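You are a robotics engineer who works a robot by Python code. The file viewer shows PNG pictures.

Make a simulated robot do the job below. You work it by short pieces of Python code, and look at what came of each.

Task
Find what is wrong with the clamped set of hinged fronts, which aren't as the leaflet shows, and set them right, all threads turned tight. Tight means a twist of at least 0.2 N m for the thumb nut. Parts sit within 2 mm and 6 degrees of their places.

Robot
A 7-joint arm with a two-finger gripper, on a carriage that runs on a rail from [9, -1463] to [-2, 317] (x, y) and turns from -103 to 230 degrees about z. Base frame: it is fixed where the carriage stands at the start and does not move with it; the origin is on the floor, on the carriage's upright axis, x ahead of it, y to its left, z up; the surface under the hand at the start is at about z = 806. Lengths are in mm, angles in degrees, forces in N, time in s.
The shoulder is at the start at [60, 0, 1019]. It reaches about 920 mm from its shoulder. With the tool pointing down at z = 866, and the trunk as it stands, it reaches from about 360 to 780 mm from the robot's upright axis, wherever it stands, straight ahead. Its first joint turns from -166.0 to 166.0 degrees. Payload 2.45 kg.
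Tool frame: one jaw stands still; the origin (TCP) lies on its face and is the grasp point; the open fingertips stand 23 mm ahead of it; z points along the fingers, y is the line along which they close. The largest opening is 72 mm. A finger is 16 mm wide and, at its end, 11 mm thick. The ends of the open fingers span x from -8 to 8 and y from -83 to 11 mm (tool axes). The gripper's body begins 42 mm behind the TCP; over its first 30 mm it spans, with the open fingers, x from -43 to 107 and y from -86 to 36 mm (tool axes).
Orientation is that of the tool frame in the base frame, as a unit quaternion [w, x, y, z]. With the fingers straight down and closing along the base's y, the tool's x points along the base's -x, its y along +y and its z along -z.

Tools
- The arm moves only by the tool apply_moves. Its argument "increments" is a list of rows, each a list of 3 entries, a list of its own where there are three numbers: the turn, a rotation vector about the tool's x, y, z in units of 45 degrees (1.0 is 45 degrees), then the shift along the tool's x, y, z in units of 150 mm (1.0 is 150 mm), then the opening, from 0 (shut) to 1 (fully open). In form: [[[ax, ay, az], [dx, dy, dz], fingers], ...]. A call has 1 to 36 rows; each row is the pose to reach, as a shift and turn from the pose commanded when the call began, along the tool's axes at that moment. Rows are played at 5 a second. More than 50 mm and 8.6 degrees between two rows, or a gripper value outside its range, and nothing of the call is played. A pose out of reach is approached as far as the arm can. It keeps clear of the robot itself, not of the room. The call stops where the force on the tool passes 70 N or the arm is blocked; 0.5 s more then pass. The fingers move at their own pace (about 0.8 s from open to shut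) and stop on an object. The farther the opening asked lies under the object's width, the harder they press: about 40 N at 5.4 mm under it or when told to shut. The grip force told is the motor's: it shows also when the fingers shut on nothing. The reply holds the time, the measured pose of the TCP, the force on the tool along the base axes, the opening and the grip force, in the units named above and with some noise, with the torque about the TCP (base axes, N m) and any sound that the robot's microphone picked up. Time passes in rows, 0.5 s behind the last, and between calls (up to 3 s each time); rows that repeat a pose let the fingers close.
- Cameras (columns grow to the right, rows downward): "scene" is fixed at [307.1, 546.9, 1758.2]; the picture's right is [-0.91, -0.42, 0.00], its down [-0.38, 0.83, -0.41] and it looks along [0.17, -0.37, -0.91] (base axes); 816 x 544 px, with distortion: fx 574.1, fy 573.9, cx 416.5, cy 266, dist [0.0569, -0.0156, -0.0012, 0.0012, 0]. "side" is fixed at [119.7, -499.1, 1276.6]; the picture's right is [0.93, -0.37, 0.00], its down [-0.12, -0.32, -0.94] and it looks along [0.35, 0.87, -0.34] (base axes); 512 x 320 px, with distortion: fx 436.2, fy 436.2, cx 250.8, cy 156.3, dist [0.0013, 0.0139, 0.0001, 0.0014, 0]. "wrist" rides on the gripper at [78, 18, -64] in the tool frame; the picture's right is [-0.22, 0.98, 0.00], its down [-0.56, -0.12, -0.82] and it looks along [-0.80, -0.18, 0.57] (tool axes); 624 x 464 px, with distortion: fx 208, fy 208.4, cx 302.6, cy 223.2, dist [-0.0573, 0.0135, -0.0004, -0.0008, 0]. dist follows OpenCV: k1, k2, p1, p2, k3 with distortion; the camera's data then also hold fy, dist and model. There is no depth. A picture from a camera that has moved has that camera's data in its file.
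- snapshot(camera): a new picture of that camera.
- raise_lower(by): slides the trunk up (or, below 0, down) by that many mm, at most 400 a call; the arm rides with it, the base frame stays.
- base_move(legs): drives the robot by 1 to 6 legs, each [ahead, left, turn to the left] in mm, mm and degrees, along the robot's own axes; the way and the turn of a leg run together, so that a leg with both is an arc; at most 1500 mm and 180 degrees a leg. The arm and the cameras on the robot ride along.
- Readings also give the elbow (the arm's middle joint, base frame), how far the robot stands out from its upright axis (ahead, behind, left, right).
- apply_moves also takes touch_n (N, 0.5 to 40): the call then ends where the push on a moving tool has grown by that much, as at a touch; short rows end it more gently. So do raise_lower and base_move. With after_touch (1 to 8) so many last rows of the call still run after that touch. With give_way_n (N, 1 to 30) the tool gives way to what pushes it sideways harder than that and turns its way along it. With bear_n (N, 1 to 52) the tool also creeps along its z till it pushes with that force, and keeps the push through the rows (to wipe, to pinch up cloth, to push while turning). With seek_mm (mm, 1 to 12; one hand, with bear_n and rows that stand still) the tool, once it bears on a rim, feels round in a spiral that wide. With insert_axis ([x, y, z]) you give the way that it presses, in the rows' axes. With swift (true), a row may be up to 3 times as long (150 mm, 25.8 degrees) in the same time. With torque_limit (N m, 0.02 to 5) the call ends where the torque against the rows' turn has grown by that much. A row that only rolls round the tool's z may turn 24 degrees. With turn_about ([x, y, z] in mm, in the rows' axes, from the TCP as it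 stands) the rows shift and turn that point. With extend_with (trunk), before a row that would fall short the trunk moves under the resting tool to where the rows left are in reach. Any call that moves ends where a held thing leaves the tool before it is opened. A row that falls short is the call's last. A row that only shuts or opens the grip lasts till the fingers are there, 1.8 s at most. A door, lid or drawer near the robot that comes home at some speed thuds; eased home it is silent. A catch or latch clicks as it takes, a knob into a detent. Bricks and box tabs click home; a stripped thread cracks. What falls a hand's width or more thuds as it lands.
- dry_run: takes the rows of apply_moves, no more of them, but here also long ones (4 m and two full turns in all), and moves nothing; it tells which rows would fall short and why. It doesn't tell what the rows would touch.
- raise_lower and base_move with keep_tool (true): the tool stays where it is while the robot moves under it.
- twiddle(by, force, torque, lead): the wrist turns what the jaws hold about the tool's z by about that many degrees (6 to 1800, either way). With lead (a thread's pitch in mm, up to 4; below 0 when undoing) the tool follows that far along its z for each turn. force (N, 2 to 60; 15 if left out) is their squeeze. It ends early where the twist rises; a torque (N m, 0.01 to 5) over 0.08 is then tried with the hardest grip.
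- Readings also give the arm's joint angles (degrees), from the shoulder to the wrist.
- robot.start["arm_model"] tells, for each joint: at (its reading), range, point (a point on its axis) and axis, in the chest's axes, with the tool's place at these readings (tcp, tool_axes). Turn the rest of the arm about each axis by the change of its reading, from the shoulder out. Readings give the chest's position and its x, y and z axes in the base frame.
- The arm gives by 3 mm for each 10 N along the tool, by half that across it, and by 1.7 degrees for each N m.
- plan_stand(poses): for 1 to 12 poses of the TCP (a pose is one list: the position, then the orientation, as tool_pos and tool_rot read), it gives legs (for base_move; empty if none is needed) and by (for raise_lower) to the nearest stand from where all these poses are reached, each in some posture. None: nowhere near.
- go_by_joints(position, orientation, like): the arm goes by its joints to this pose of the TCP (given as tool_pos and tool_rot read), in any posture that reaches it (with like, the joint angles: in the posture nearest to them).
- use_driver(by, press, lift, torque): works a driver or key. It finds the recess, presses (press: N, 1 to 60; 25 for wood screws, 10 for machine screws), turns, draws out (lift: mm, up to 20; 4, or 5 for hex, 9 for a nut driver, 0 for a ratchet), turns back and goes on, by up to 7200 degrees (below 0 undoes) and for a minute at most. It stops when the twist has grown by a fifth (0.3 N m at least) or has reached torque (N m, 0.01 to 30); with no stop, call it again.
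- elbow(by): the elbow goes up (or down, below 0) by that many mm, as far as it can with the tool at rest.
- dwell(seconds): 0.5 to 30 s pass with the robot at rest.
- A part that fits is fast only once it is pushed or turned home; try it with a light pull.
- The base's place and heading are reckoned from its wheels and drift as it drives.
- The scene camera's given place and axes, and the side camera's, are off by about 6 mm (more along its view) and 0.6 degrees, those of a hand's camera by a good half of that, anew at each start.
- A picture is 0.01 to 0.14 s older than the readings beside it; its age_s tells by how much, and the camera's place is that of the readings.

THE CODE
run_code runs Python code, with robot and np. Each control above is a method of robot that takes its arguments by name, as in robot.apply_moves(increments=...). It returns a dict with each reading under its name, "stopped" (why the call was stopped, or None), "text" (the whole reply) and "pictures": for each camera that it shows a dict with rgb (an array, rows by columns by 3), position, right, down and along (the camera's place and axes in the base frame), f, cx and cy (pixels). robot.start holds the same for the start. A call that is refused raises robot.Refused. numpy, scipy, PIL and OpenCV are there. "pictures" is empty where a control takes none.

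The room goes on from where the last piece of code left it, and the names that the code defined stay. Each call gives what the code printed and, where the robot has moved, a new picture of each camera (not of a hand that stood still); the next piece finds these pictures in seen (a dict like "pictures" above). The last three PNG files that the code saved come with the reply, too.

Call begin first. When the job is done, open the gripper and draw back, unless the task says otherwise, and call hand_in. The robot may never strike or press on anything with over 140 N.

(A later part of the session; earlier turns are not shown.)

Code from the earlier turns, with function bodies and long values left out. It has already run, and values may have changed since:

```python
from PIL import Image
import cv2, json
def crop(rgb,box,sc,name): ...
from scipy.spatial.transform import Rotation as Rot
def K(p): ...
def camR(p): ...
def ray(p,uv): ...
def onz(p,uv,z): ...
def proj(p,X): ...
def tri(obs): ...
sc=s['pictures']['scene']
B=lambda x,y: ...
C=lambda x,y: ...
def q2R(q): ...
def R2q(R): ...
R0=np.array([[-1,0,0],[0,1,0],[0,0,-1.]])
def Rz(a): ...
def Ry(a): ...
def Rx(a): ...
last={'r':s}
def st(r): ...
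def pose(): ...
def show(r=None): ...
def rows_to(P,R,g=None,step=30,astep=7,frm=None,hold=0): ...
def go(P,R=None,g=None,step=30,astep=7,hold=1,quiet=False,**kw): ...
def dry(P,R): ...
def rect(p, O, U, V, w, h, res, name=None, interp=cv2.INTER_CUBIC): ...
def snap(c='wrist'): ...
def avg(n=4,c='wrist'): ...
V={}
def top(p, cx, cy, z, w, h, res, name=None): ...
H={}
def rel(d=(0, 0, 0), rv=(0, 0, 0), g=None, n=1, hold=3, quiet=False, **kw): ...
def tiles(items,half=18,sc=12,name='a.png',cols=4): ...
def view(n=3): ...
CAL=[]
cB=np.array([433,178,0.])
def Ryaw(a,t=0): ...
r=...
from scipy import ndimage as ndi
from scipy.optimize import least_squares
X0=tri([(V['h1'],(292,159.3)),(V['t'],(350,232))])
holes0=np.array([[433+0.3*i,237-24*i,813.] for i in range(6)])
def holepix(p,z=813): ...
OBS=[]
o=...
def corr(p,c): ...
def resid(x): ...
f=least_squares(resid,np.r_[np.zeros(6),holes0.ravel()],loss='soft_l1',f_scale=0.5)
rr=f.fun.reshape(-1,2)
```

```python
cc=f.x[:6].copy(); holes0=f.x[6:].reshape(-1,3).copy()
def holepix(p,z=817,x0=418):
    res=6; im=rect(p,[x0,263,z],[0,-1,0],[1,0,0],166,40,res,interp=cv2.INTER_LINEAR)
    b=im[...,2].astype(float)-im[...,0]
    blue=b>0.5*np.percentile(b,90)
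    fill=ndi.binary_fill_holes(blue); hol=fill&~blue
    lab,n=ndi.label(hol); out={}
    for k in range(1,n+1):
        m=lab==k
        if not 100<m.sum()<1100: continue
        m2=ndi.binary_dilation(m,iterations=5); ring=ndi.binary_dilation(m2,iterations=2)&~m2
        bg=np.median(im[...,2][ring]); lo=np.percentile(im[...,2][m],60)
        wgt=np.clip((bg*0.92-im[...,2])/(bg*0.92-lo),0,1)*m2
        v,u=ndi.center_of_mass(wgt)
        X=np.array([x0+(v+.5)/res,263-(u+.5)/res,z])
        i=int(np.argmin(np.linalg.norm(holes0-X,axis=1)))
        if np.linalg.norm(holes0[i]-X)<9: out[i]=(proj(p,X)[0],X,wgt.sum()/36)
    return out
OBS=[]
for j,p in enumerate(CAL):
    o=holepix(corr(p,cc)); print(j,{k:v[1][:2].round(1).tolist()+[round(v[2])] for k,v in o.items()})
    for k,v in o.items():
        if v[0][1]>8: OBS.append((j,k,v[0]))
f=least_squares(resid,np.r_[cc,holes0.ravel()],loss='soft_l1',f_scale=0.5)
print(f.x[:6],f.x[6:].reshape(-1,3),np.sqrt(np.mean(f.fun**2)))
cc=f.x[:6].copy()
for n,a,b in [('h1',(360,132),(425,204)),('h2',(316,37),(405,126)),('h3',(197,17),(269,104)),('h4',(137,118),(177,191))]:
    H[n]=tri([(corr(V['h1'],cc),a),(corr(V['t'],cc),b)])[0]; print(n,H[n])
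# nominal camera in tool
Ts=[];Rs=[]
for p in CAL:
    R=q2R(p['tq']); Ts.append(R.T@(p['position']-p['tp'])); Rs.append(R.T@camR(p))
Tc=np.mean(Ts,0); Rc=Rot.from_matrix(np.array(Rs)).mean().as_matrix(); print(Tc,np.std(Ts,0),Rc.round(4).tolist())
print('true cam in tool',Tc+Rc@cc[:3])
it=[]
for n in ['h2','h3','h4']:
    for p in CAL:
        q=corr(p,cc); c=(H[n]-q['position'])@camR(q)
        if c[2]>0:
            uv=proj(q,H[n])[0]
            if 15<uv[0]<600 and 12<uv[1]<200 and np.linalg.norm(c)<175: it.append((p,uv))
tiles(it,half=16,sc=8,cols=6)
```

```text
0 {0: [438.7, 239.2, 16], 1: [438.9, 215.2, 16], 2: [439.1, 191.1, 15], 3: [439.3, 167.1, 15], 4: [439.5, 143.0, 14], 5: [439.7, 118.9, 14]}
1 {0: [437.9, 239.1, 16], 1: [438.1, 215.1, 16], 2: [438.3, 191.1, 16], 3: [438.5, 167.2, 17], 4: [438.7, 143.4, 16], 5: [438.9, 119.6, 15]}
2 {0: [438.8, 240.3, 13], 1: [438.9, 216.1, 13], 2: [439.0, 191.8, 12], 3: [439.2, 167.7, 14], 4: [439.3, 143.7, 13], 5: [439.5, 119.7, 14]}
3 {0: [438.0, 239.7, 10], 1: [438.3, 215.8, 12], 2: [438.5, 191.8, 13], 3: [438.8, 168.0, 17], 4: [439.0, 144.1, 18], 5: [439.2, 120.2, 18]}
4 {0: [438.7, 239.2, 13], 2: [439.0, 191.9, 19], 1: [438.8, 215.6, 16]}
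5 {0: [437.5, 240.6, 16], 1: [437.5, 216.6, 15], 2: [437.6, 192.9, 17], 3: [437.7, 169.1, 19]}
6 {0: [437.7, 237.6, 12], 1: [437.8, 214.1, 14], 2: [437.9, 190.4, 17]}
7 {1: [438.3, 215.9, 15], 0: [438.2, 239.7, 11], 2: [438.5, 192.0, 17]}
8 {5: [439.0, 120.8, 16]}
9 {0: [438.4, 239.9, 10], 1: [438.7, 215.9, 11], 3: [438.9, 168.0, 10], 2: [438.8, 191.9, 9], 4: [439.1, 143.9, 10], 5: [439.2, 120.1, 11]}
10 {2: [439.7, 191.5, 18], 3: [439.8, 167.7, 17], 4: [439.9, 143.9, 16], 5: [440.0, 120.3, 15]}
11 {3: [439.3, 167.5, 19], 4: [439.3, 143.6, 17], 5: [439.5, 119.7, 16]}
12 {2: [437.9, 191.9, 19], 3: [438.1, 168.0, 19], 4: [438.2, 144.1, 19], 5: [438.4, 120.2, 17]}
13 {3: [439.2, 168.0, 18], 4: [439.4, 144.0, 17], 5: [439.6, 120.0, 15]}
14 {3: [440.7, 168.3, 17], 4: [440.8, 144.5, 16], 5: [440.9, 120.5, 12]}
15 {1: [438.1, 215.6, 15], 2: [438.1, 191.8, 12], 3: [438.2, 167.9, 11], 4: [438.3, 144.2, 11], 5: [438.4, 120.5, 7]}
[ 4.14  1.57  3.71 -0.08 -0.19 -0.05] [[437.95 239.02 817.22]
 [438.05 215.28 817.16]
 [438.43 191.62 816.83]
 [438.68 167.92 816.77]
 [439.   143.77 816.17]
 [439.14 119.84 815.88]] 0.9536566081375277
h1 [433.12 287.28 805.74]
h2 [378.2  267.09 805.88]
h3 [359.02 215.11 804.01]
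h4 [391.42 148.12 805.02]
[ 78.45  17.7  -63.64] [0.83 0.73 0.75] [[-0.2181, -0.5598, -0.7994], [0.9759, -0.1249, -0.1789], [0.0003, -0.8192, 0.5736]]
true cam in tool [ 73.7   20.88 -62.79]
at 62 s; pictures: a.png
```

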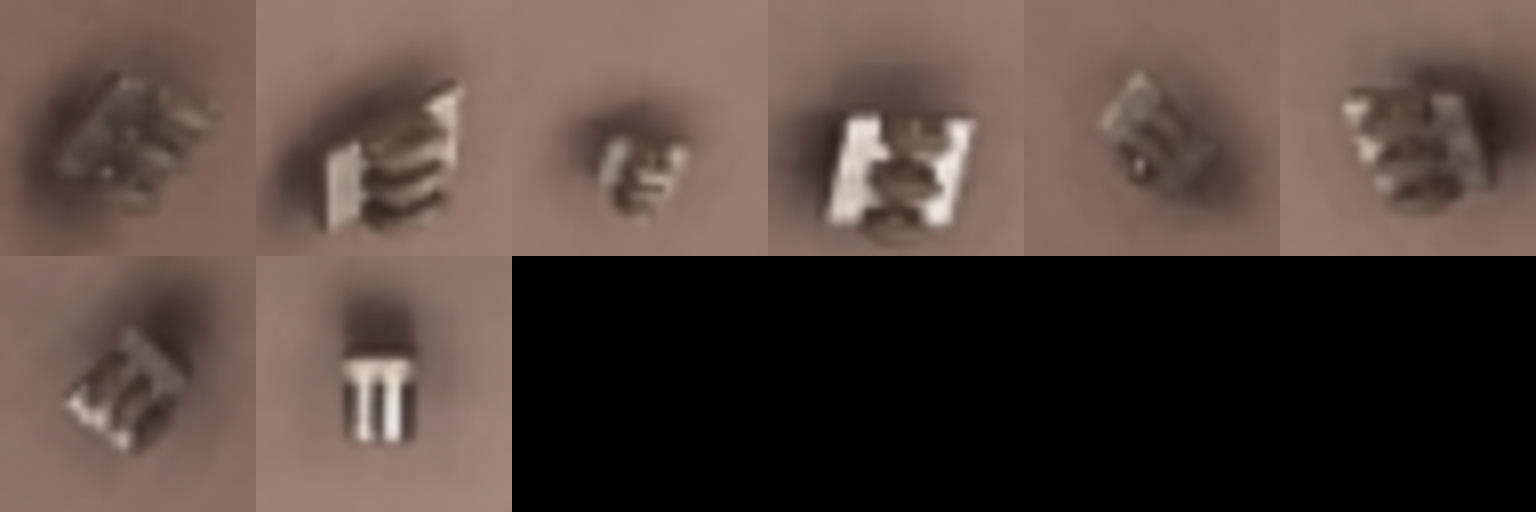

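```python
print(np.array(Ts))
print(np.array([Rot.from_matrix(R@Rc.T).as_rotvec(degrees=True) for R in Rs]))
def fromtool(p):
    q=dict(p); R=q2R(p['tq']); q['position']=p['tp']+R@Tc; M=R@Rc
    q['right'],q['down'],q['along']=M[:,0],M[:,1],M[:,2]; return q
CAL0=CAL; CAL=[fromtool(p) for p in CAL0]
f2=least_squares(resid,np.r_[cc,holes0.ravel()],loss='soft_l1',f_scale=0.5)
print(f2.x[:6],f2.x[6:].reshape(-1,3),np.sqrt(np.mean(f2.fun**2)))
CAL=CAL0
r=last['r']; print(r['tool_pos'],r['pictures'].keys(), [p['position'] for p in r['pictures'].values()],snap()['position'])
for i in range(3):
    r=st(robot.dwell(seconds=1)); p=snap(); print(r['tool_pos'],r['tool_rot'],p['position'],q2R(r['tool_rot']).T@(p['position']-r['tool_pos']))
```

```text
[[ 79.11  17.27 -64.12]
 [ 78.88  17.07 -63.26]
 [ 79.04  17.06 -63.76]
 [ 78.28  18.02 -64.17]
 [ 77.61  16.95 -64.03]
 [ 76.31  18.66 -64.33]
 [ 78.01  18.37 -63.34]
 [ 77.53  17.53 -63.9 ]
 [ 78.49  18.2  -62.71]
 [ 79.05  18.31 -64.88]
 [ 78.61  17.91 -63.83]
 [ 78.92  17.79 -62.59]
 [ 77.8   16.4  -62.96]
 [ 78.58  17.74 -64.36]
 [ 79.95  19.19 -64.05]
 [ 79.04  16.72 -61.92]]
[[ 0.16 -0.08 -0.13]
 [ 0.05 -0.03 -0.02]
 [-0.05 -0.05  0.07]
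 [-0.07  0.05 -0.1 ]
 [-0.1   0.08  0.09]
 [ 0.1   0.07  0.11]
 [ 0.02  0.07  0.13]
 [-0.09  0.01 -0.09]
 [-0.03  0.13 -0.07]
 [ 0.11  0.05 -0.09]
 [ 0.09  0.03  0.11]
 [ 0.12 -0.09  0.01]
 [-0.05 -0.15  0.06]
 [-0.08 -0.05 -0.06]
 [-0.17 -0.01  0.04]
 [ 0.01 -0.04 -0.03]]
[ 3.64  4.3   3.92  0.4   0.04 -0.22] [[438.62 239.06 818.43]
 [438.87 215.28 818.57]
 [439.01 191.39 819.12]
 [439.13 167.76 819.55]
 [439.4  143.98 819.19]
 [439.56 120.4  819.27]] 0.7382015766103978
[424.9, 145.1, 930.5] dict_keys([]) [] [380.5 212.8 992.2]
[424.9, 145.1, 930.5] [0.001, 0.381, 0.925, -0.001] [380.5 212.8 992.2] [ 79.04  16.72 -61.92]
[424.9, 145.1, 930.5] [0.001, 0.381, 0.925, -0.001] [380.5 212.8 992.2] [ 79.04  16.72 -61.92]
[424.9, 145.1, 930.5] [0.001, 0.381, 0.925, -0.001] [380.5 212.8 992.2] [ 79.04  16.72 -61.92]
at 65 s; pictures: scene, wrist, side
```

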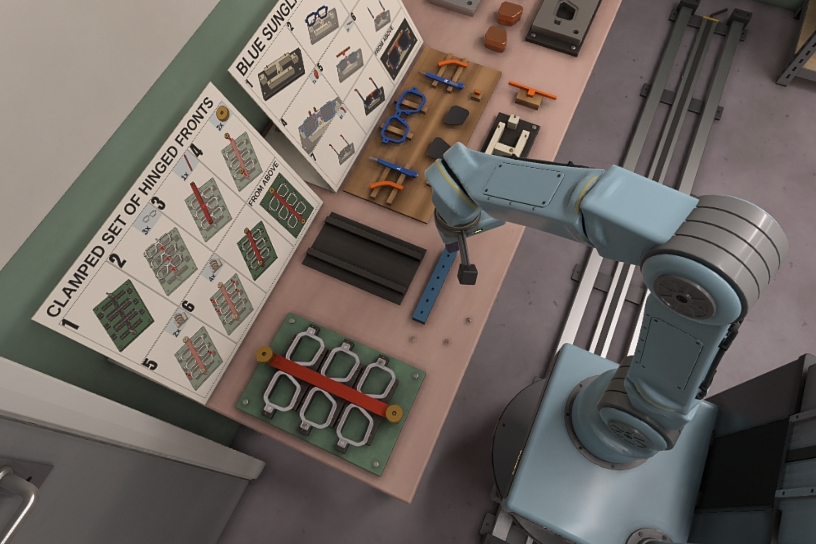

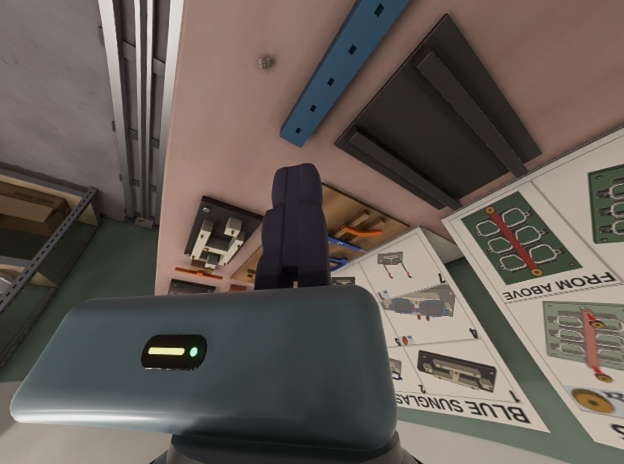

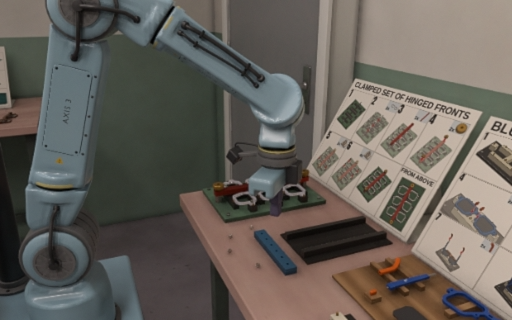

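```python
def fuse(p):
    a=fromtool(p); q=dict(p); q['position']=(a['position']+p['position'])/2
    M=Rot.from_matrix(np.array([camR(a),camR(p)])).mean().as_matrix()
    q['right'],q['down'],q['along']=M[:,0],M[:,1],M[:,2]; return q
CAL=[fuse(p) for p in CAL0]
f3=least_squares(resid,np.r_[cc,holes0.ravel()],loss='soft_l1',f_scale=0.5)
print(f3.x[:6],f3.x[6:].reshape(-1,3),np.sqrt(np.mean(f3.fun**2)))
cc=f3.x[:6].copy(); CAL=CAL0
def cam(p): return corr(fuse(p),cc)
Tcam=Tc+Rc@cc[:3]; print(Tcam)
BOX=[((315,-900,700),(900,535,800)),((424,103,800),(453,257,819)),((462,125,800),(670,262,822)),((380,325,800),(655,520,813)),((415,340,800),(625,505,845)),((380,403,800),(650,440,862)),((470,-260,800),(680,95,840)),((350,-200,800),(470,0,840))]
def toolpts(gap):
    P=[]
    for x in np.linspace(-8,8,3):
        for y in (0,11,-gap,-gap-11):
            for z in np.linspace(-42,23,8): P.append((x,y,z))
    for x in np.linspace(-43,107,11):
        for y in np.linspace(-86,36,9):
            for z in (-42,-72,-110): P.append((x,y,z))
    return np.array(P,float)
def clear(P,R,gap=0,hinges=True):
    X=toolpts(gap)@R.T+P; m=1e9
    bx=BOX+([((h[0]-6,h[1]-6,800),(h[0]+6,h[1]+6,810)) for h in H.values()] if hinges else [])
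    for lo,hi in bx:
        d=np.linalg.norm(np.maximum(0,np.maximum(np.array(lo)-X,X-np.array(hi))),axis=1).min(); m=min(m,d)
    return m
def look(T,a,t,el,minc=8,side=0):
    R=Ryaw(a,t); fw=Rz(a)@np.array([1,0,0.]); lf=Rz(a)@np.array([0,1,0.])
    for h in np.arange(30,140,2.):
        C=T-fw*h/np.tan(np.radians(el))+lf*side+[0,0,h]; P=C-R@Tcam
        if clear(P,R)>=minc: return P,R,h
for n in H:
    print(n,[(a,look(H[n],a,30,42)[2]) for a in range(-135,181,45)])
```

```text
[ 3.98  3.08  3.86  0.19 -0.07 -0.17] [[438.29 239.09 817.92]
 [438.5  215.31 817.94]
 [438.72 191.5  818.17]
 [438.93 167.83 818.46]
 [439.16 143.96 818.03]
 [439.28 120.28 817.98]] 0.6079397594699192
[ 72.77  20.51 -63.95]
h1 [(-135, np.float64(102.0)), (-90, np.float64(102.0)), (-45, np.float64(66.0)), (0, np.float64(68.0)), (45, np.float64(58.0)), (90, np.float64(62.0)), (135, np.float64(74.0)), (180, np.float64(84.0))]
h2 [(-135, np.float64(102.0)), (-90, np.float64(54.0)), (-45, np.float64(46.0)), (0, np.float64(60.0)), (45, np.float64(54.0)), (90, np.float64(62.0)), (135, np.float64(62.0)), (180, np.float64(84.0))]
h3 [(-135, np.float64(58.0)), (-90, np.float64(48.0)), (-45, np.float64(48.0)), (0, np.float64(52.0)), (45, np.float64(56.0)), (90, np.float64(64.0)), (135, np.float64(64.0)), (180, np.float64(60.0))]
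h4 [(-135, np.float64(62.0)), (-90, np.float64(50.0)), (-45, np.float64(58.0)), (0, np.float64(64.0)), (45, np.float64(80.0)), (90, np.float64(80.0)), (135, np.float64(80.0)), (180, np.float64(62.0))]
at 65 s; pictures: none, as the robot has not moved
```

```python
def reach(P,R):
    t=robot.dry_run(increments=rows_to(P,R,step=60,astep=15)[:36])['text']; return t
def visit(P,R,zs=915,tn=4):
    p0,Rp=pose()
    if p0[2]<zs-10: go([p0[0],p0[1],zs],Rp,quiet=True,hold=0)
    t=reach([P[0],P[1],zs],R)
    if 'every row' not in t: print('skip',t); return None
    r=go([P[0],P[1],zs],R,quiet=True)
    if r['stopped']: return None
    t=reach(P,R)
    if 'every row' not in t: print('skip',t); return None
    r=go(P+np.array([0,0,15]),R,quiet=True)
    r=go(P,R,step=5,hold=3,quiet=True,touch_n=tn)
    show(); print(r['joint angles'],r['elbow'])
    return view(4)
LV_={}
for n,a,t,el in [('h4',-90,30,42),('h3',-90,30,42),('h2',-45,30,42)]:
    P,R,h=look(H[n],a,t,el,minc=9)
    v=visit(P,R)
    if v: LV_[(n,a)]=v
tiles([(v,proj(cam(v),H[k[0]])[0]) for k,v in LV_.items()],half=32,sc=8,cols=3)
```

```text
t 69.4 pos [370.6, 111.5, 838.6] z [-0.01 -0.5  -0.86] yaw -90.2 F [0.4, 0.3, 0.5] T [0.0, 0.0, 0.02] gap 0.0 gf 29.5 stop None
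[3.2, 12.1, -5.5, 138.3, -63.4, 43.3, 114.8] [181.1, 238.6, 1256.9]
t 74.2 pos [338.3, 172.5, 832.1] z [-0.   -0.5  -0.87] yaw -89.7 F [0.5, -1.2, 0.2] T [-0.01, 0.0, 0.01] gap 0.0 gf 29.7 stop None
[-2.9, 9.4, 0.8, 144.5, -63.2, 47.0, 124.7] [162.3, 252.7, 1262.5]
t 79.7 pos [394.0, 224.0, 834.8] z [ 0.36 -0.36 -0.86] yaw -45.1 F [-0.7, 0.5, -0.4] T [-0.03, -0.01, 0.0] gap 0.0 gf 29.4 stop None
[-7.0, 8.4, 1.9, 145.6, -82.8, 29.3, 116.0] [154.4, 257.4, 1267.4]
at 80 s; pictures: scene, wrist, side, a.png
```

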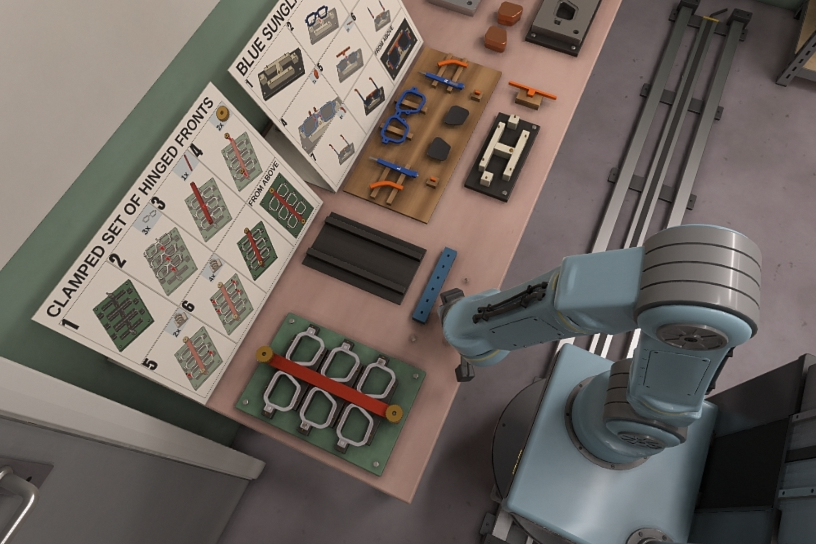

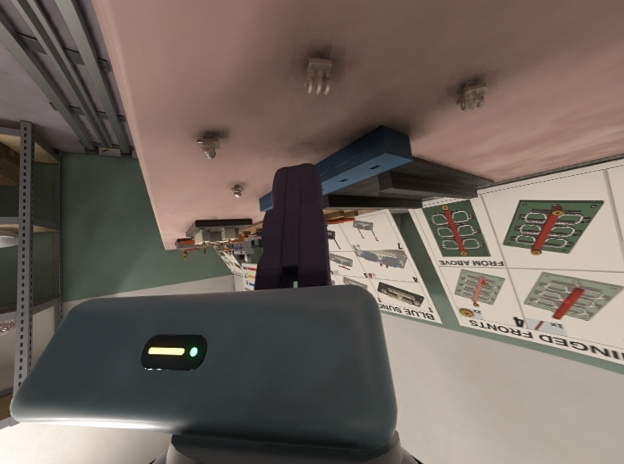

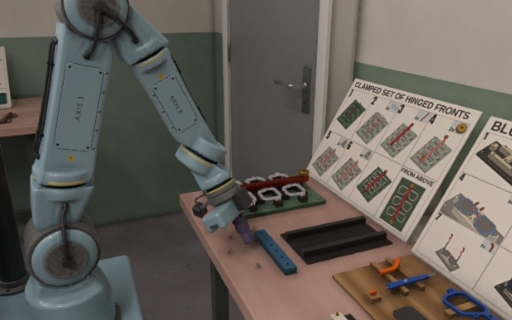

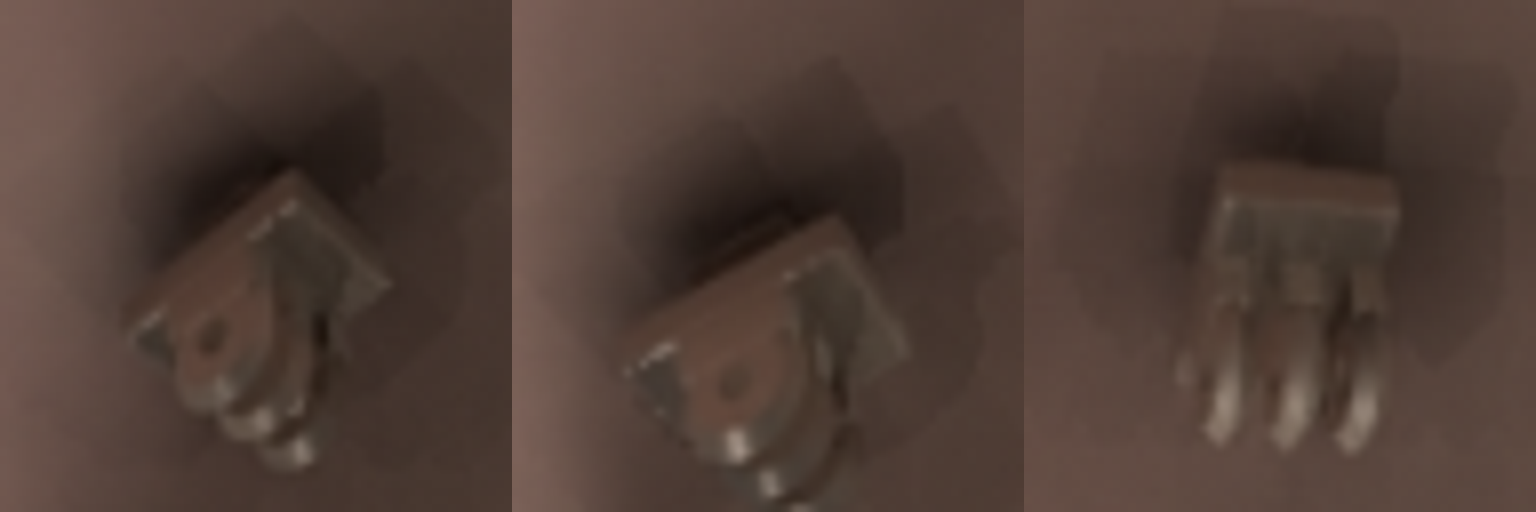

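```python
def vcam(q,T,size=16,px=360,gain=None):
    # virtual upright camera at q's place, aimed at T; size mm across
    d=np.array(T,float)-q['position']; d/=np.linalg.norm(d)
    U=np.cross(d,[0,0,1.]); U/=np.linalg.norm(U); Vd=np.cross(d,U)
    O=np.array(T)-U*size/2-Vd*size/2
    im=rect(q,O,U,Vd,size,size,px/size,interp=cv2.INTER_LANCZOS4).astype(float)
    g=gain or 130/max(20,np.percentile(im,75)); im=np.clip(im*g,0,255).astype(np.uint8)
    def pj(X):
        X=np.atleast_2d(X); c=q['position']; L=np.linalg.norm(np.array(T)-c)
        Y=c+(X-c)*(L/((X-c)@d))[:,None]; return np.c_[(Y-O)@U,(Y-O)@Vd]*px/size-0.5
    def un(uv): return O+U*(uv[0]+.5)*size/px+Vd*(uv[1]+.5)*size/px
    return np.ascontiguousarray(im),pj,un,np.degrees(np.arcsin(-d[2])),np.degrees(np.arctan2(d[1],d[0]))
def grid(ims,cols,name):
    h,w=ims[0].shape[:2]; rows=(len(ims)+cols-1)//cols; o=np.zeros((rows*h,cols*w,3),np.uint8)
    for i,im in enumerate(ims): o[(i//cols)*h:(i//cols)*h+im.shape[0],(i%cols)*w:(i%cols)*w+im.shape[1]]=im
    Image.fromarray(o).save(name)
def vis(q,T,maxd=200):
    c=(np.array(T)-q['position'])@camR(q)
    if c[2]<=10 or np.linalg.norm(c)>maxd or abs(c[0]/c[2])>1.7 or abs(c[1]/c[2])>1.3: return False
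    u,v=proj(q,T)[0]
    return 12<u<612 and 12<v<270 and not (250<u<335 and v>155)
ims=[]
for n in H:
    for k,v in LV_.items():
        q=cam(v)
        if vis(q,H[n],230):
            im,pj,un,el,az=vcam(q,H[n]); cv2.putText(im,f'{n} el{el:.0f} az{az:.0f}',(5,20),0,0.6,(255,255,0),1); ims.append(im)
grid(ims,4,'a.png')
```

```text
at 80 s; pictures: a.png
```

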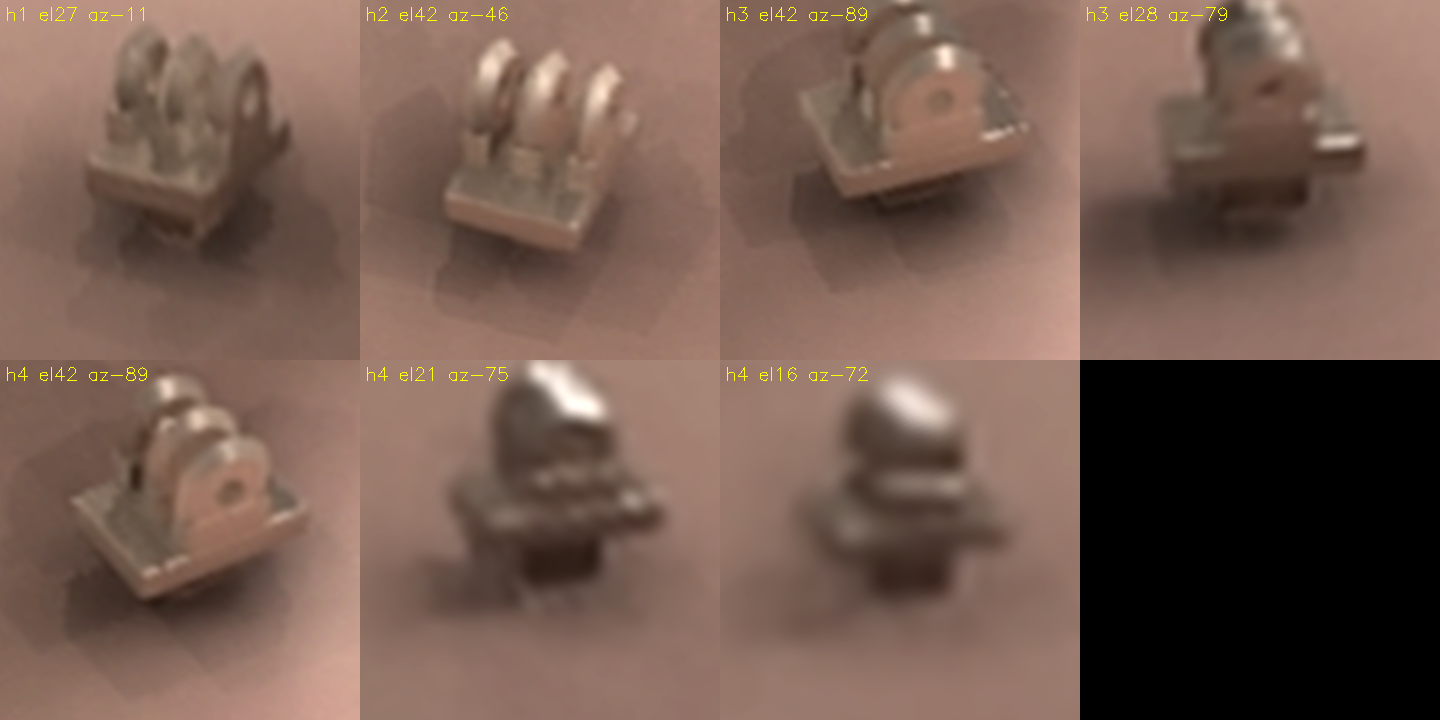

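```python
p0,Rp=pose(); go([p0[0]+10,p0[1],930],Rp,quiet=True)
go([450,280,930],R0,quiet=True)
for k in ['f1','f2','h1']:
    V[k]['c']=corr(V[k],cc)
print('mid right pocket',tri([(V['f2']['c'],(311.5,118.5)),(V['h1']['c'],(100+1012/3,684/3))]))
print('far right pocket',tri([(V['f1']['c'],(308.5,114.5)),(V['h1']['c'],(100+965/3,772/3))]))
print('near right hinge',tri([(V['f2']['c'],(285,2)),(V['h1']['c'],(469,180))]))
print('far nut',tri([(V['f1']['c'],(409,168.5)),(V['f2']['c'],(400,221))]))
PK={'nr':np.array([456,354,839.]),'mr':np.array([520,355,839.]),'fr':np.array([584,356,839.])}
for n in PK: print(n,[(t,look(PK[n],90,t,42,minc=10)[2]) for t in (25,30,35,40)])
```

```text
mid right pocket (array([528.72, 353.21, 829.94]), [array([ 0.1, -0.2]), array([-0.1,  0.1])])
far right pocket (array([594.72, 354.55, 828.38]), [array([ 0.8, -0.8]), array([-0.6,  0.4])])
near right hinge (array([463.3 , 352.3 , 835.62]), [array([ 0.5, -1. ]), array([-0.7,  0.5])])
far nut (array([638.59, 425.17, 858.17]), [array([-0.5, -0. ]), array([0.4, 0.1])])
nr [(25, np.float64(68.0)), (30, np.float64(66.0)), (35, np.float64(62.0)), (40, np.float64(58.0))]
mr [(25, np.float64(68.0)), (30, np.float64(66.0)), (35, np.float64(62.0)), (40, np.float64(58.0))]
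fr [(25, np.float64(68.0)), (30, np.float64(66.0)), (35, np.float64(62.0)), (40, np.float64(58.0))]
at 83 s; pictures: scene, wrist, side
```

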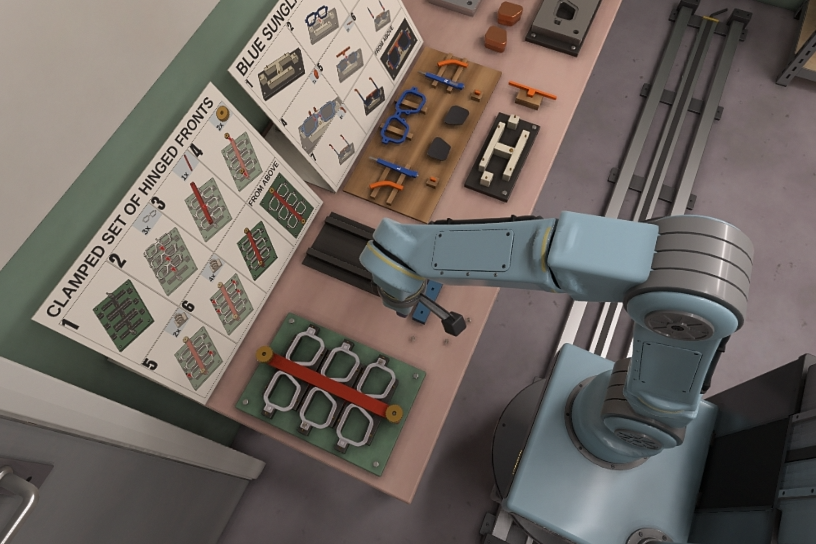

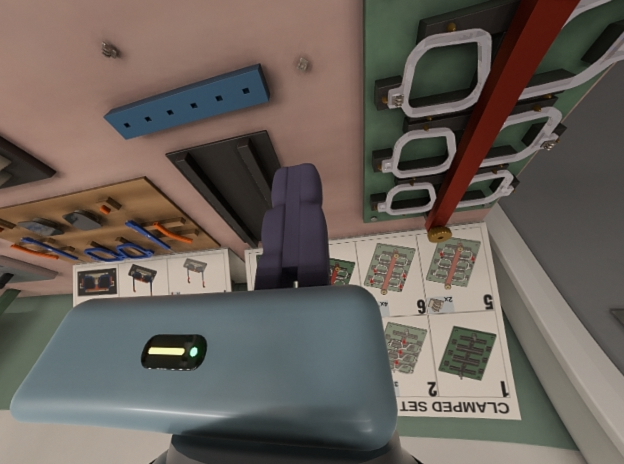

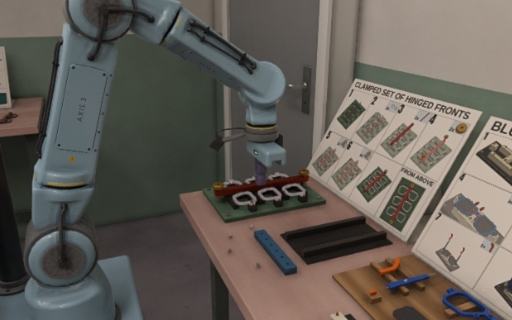

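```python
BOX[4]=((425,342,800),(625,505,838)); BOX[5]=((390,410,800),(650,438,852))
BOX+= [((390,405,800),(422,440,862)),((622,408,800),(655,442,862))]
PK={'nr':np.array([463,352,831.]),'mr':np.array([528.7,353.2,831.]),'fr':np.array([594.5,354.5,831.]),'nl':np.array([461,492,831.]),'ml':np.array([526.5,493,831.]),'fl':np.array([592,494,831.])}
FV={}
for n,a,t,el in [('nr',0,28,42),('nr',90,25,48),('mr',90,25,48),('fr',90,25,48)]:
    P,R,h=look(PK[n],a,t,el,minc=10); print(n,h)
    v=visit(P,R,zs=930)
    if v: FV[(n,a)]=v
ims=[]
for k,v in FV.items():
    im,pj,un,el,az=vcam(cam(v),PK[k[0]],size=30,px=600); cv2.putText(im,f'{k} el{el:.0f} az{az:.0f}',(5,20),0,0.6,(255,255,0),1); ims.append(im)
grid(ims,2,'a.png')
grid([v['rgb'][::-1,::-1][170:] for v in FV.values()],2,'b.png')
```

```text
nr 64.0
t 87.1 pos [487.8, 331.3, 874.8] z [ 0.47 -0.   -0.88] yaw -0.4 F [-0.8, -1.0, 0.4] T [0.02, -0.01, 0.03] gap 0.0 gf 29.3 stop None
[-16.0, 11.4, -2.3, 129.2, -31.0, 15.6, 35.0] [174.0, 275.6, 1258.9]
nr 70.0
t 93.4 pos [482.4, 380.3, 873.1] z [-0.    0.42 -0.91] yaw 89.7 F [-0.7, -0.8, 0.3] T [-0.01, 0.02, 0.01] gap 0.0 gf 29.2 stop None
[16.7, 21.8, 30.9, 115.2, 6.6, 49.3, -104.9] [239.2, 212.7, 1236.3]
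mr 70.0
t 97.6 pos [548.7, 383.9, 874.3] z [-0.01  0.42 -0.91] yaw 90.2 F [0.6, 0.2, -1.1] T [0.01, 0.01, 0.03] gap 0.0 gf 29.8 stop None
[13.7, 29.6, 29.1, 102.0, -0.9, 55.5, -102.5] [283.4, 211.4, 1205.2]
fr 74.0
t 102.0 pos [614.9, 382.0, 879.1] z [ 0.    0.42 -0.91] yaw 89.7 F [0.0, -0.5, 0.0] T [0.03, -0.01, 0.01] gap 0.0 gf 30.3 stop None
[11.5, 37.3, 27.8, 87.0, -7.2, 64.0, -102.3] [331.3, 209.8, 1173.6]
at 102 s; pictures: scene, wrist, side, a.png, b.png
```

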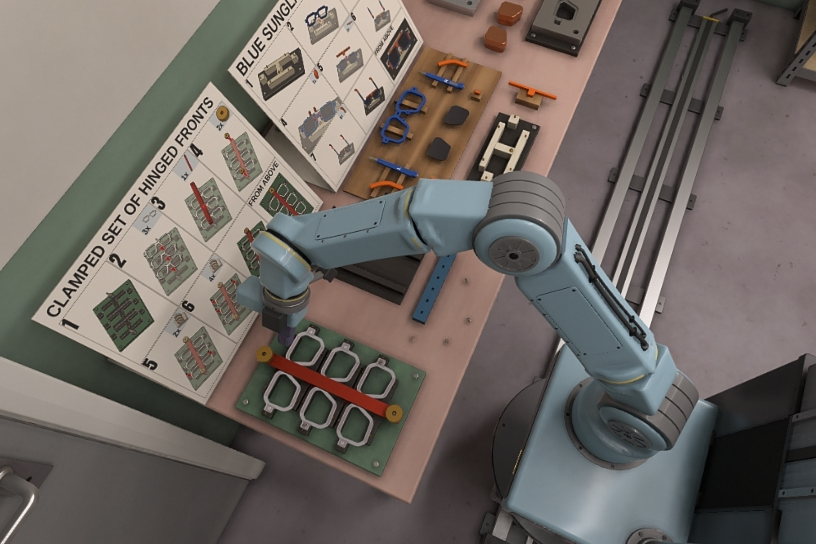

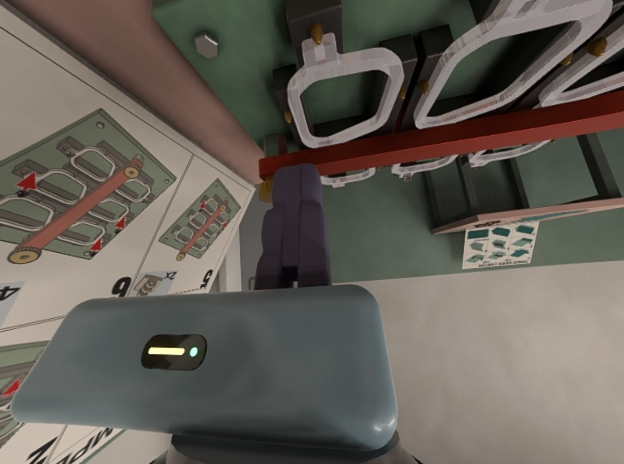

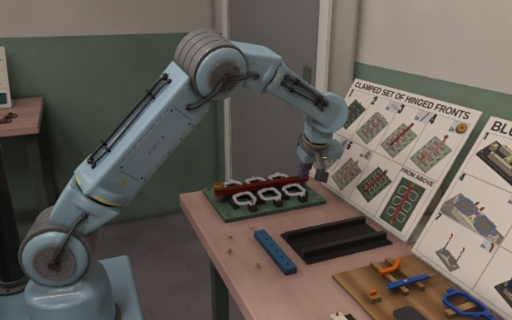

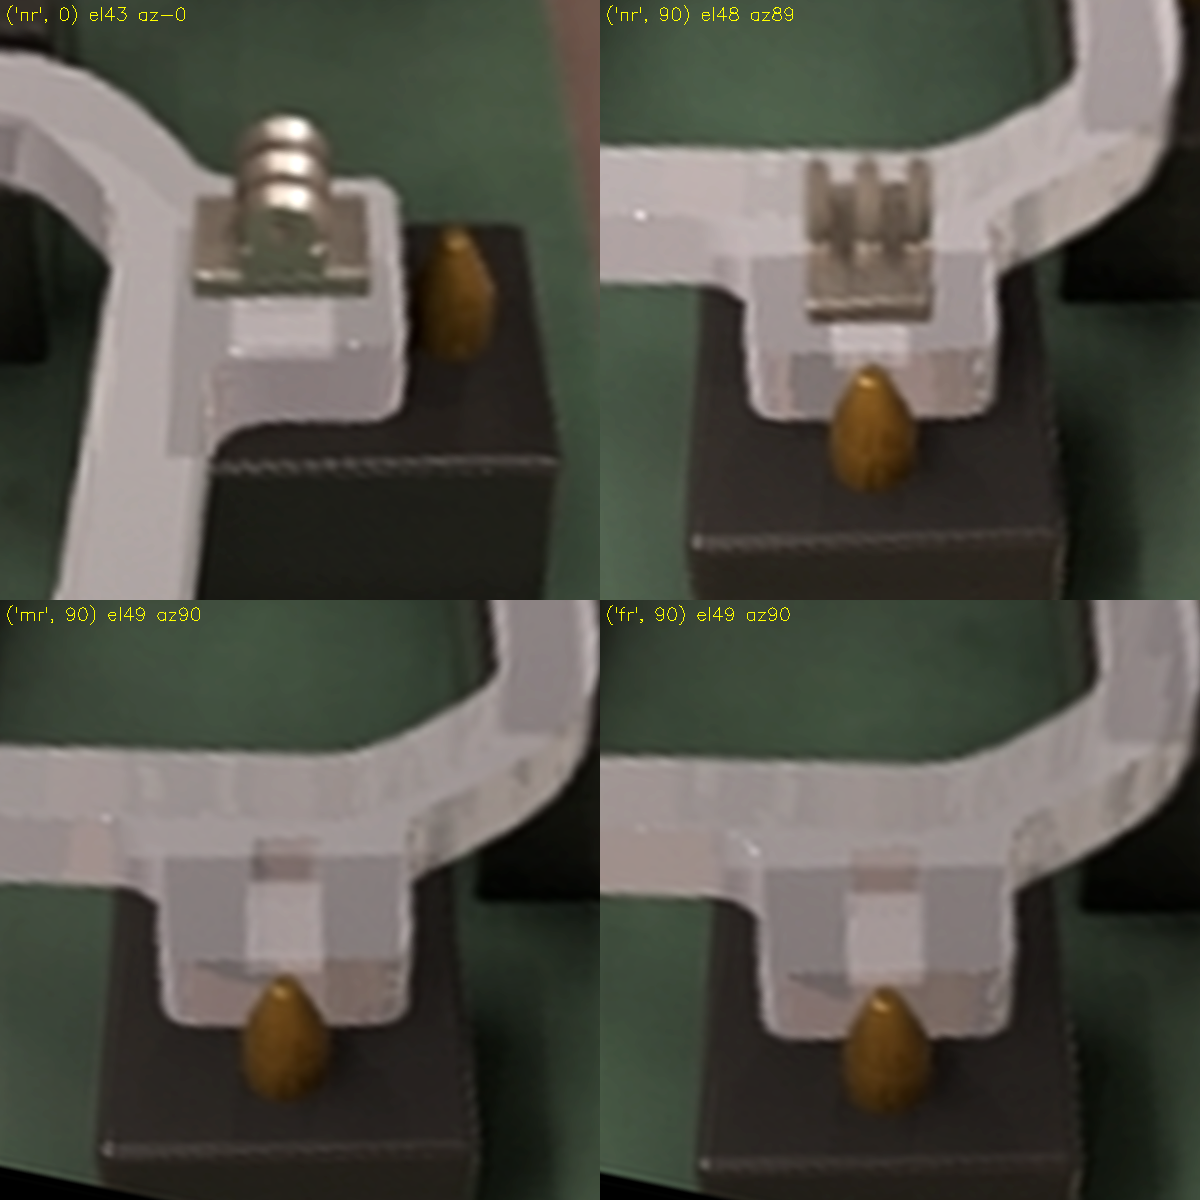

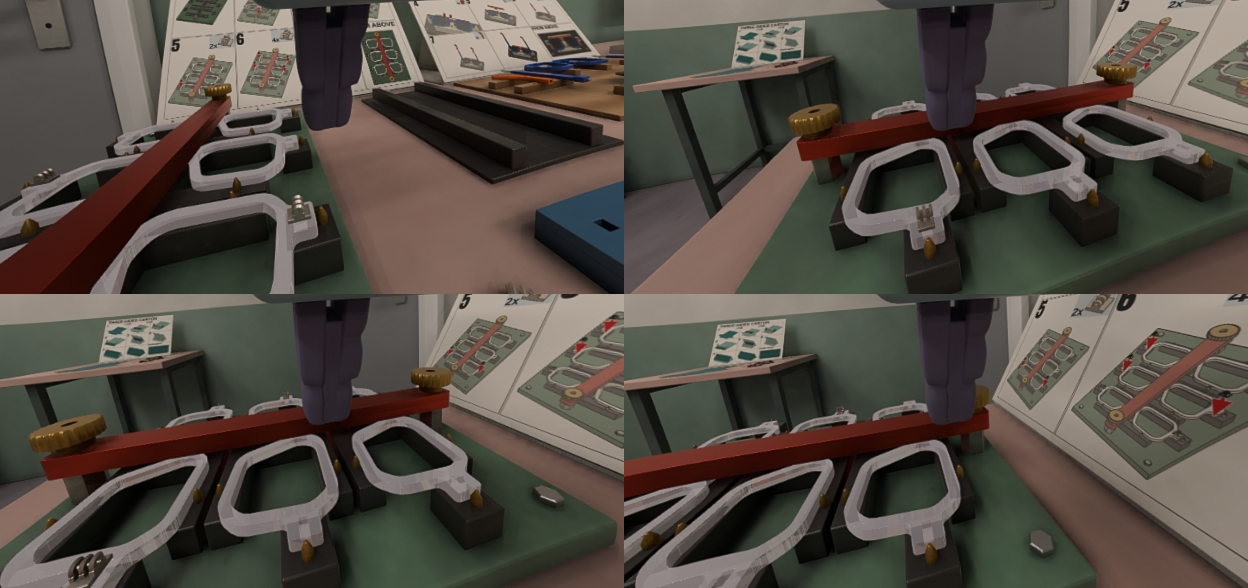

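```python
print(onz(sc,(255,470),0),onz(sc,(222,540),0),onz(sc,(411,502),800), onz(sc,(200,405),800))
def upx(u,v,col,row): # pixel in b.png -> raw pixel
    return (623-(u-624*col),463-170-(v-294*row))
a,b,c,d=[cam(v) for v in FV.values()]
Nn=tri([(b,upx(814,112,1,0)),(c,upx(67,430,0,1))]); Nf=tri([(a,upx(218,87,0,0)),(b,upx(1117,68,1,0)),(c,upx(431,372,0,1))]); print(Nn,Nf)
ims=[]
for q,T in [(b,Nn[0]),(c,Nn[0]),(c,Nf[0]),(b,Nf[0])]:
    ims.append(vcam(q,T-[0,0,14],size=70,px=600,gain=1.6)[0])
grid(ims,2,'a.png')
```

```text
[786.27 616.1    0.  ] [772.95 806.03   0.  ] [326.9  524.57 800.  ] [702.41 535.9  800.  ]
(array([403.73, 419.3 , 858.73]), [array([-0.3, -1.8]), array([0.2, 2. ])]) (array([636.31, 423.44, 858.05]), [array([-0.1, -0.5]), array([0.1, 1.5]), array([-0.1, -1. ])])
at 102 s; pictures: a.png
```

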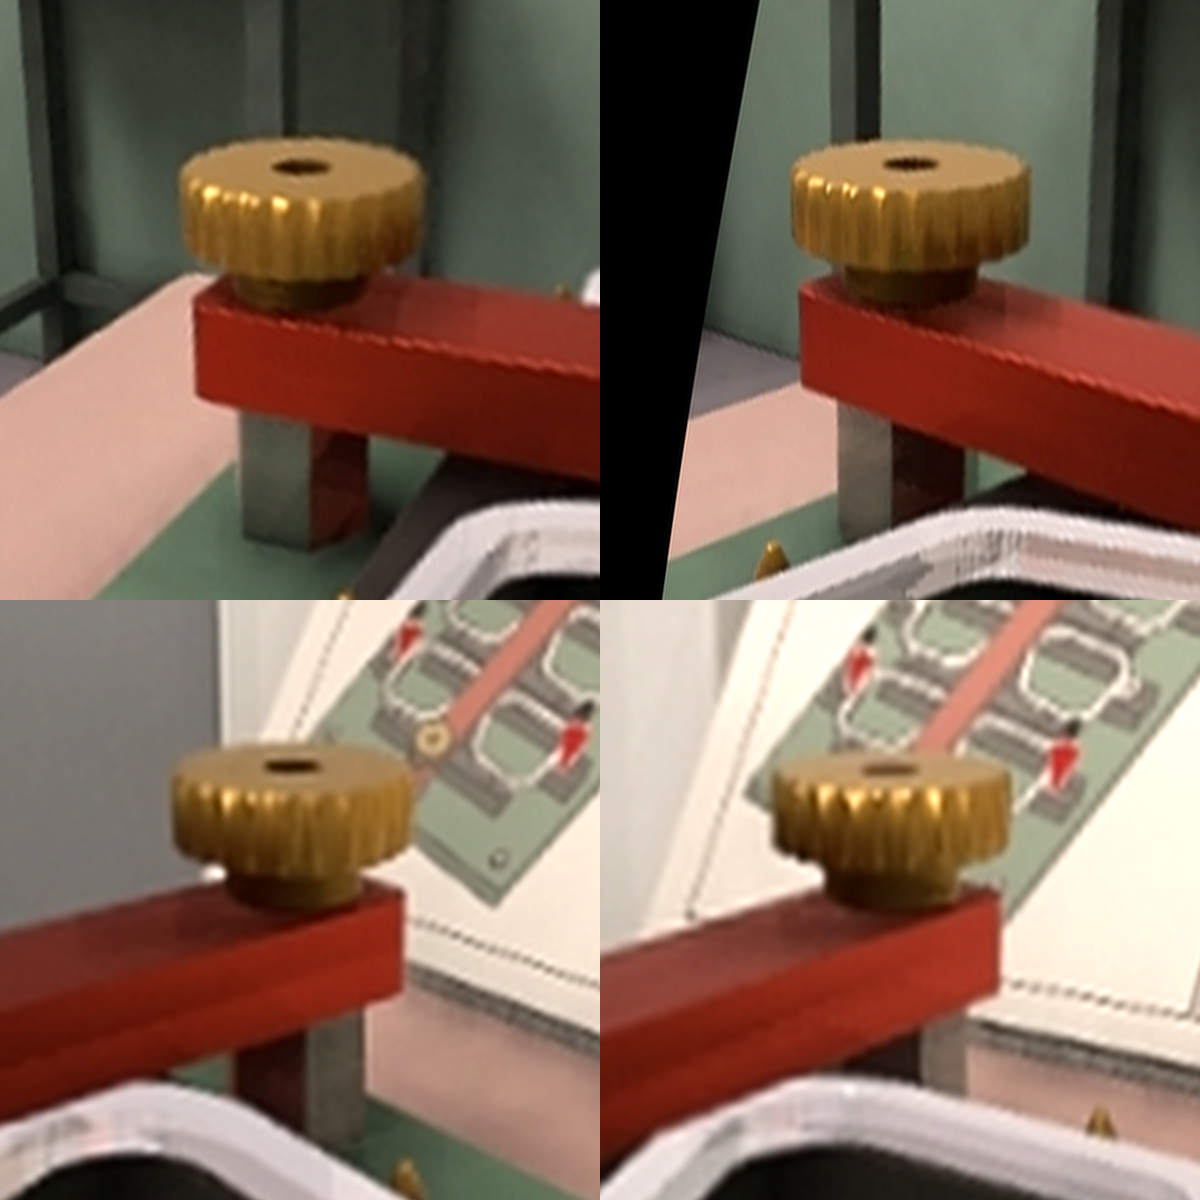

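```python
p0,Rp=pose(); go([p0[0]-20,p0[1],940],Rp,quiet=True)
go([540,440,950],R0,quiet=True)
for n,a,t,el in [('ml',0,28,42),('nl',-90,25,48),('ml',-90,25,48),('fl',-90,25,48)]:
    P,R,h=look(PK[n],a,t,el,minc=10); print(n,h,P)
    v=visit(P,R,zs=930)
    if v: FV[(n,a)]=v
ims=[];fs=[]
for k,v in list(FV.items())[4:]:
    im,pj,un,el,az=vcam(cam(v),PK[k[0]],size=30,px=600); cv2.putText(im,f'{k} el{el:.0f} az{az:.0f}',(5,20),0,0.6,(255,255,0),1); ims.append(im); fs.append(v['rgb'][::-1,::-1][170:])
grid(ims,2,'a.png')
grid(fs,2,'b.png')
```

```text
ml 78.0 [534.15 472.49 886.7 ]
t 109.7 pos [534.2, 471.3, 887.8] z [ 0.47  0.   -0.88] yaw -0.0 F [0.3, -0.9, 0.7] T [-0.04, 0.03, -0.04] gap 0.0 gf 30.1 stop None
[-37.3, 21.4, -9.2, 110.5, -31.0, 29.5, 40.9] [206.3, 353.1, 1234.0]
nl 72.0 [440.49 463.85 875.8 ]
t 115.8 pos [439.1, 464.4, 877.2] z [ 0.   -0.42 -0.91] yaw -89.8 F [0.2, -0.2, -0.3] T [-0.01, 0.03, 0.02] gap 0.0 gf 29.7 stop None
[-56.9, 27.0, -25.9, 105.1, -31.6, 75.3, 106.5] [189.5, 418.8, 1215.6]
ml 72.0 [505.99 464.85 875.8 ]
t 120.0 pos [504.9, 465.1, 876.7] z [-0.   -0.42 -0.91] yaw -90.4 F [0.4, -0.2, 0.0] T [-0.03, -0.02, -0.03] gap 0.0 gf 29.6 stop None
[-50.9, 34.0, -26.0, 92.9, -31.4, 80.5, 98.7] [233.8, 435.5, 1187.3]
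fl 70.0 [571.49 464.05 873.8 ]
t 124.2 pos [572.1, 464.5, 873.3] z [ 0.   -0.42 -0.91] yaw -89.9 F [0.3, -0.5, 0.2] T [-0.02, 0.02, -0.03] gap 0.0 gf 29.6 stop None
[-44.7, 41.7, -25.6, 78.8, -31.6, 86.4, 90.5] [280.1, 441.0, 1150.2]
at 124 s; pictures: scene, wrist, side, a.png, b.png
```

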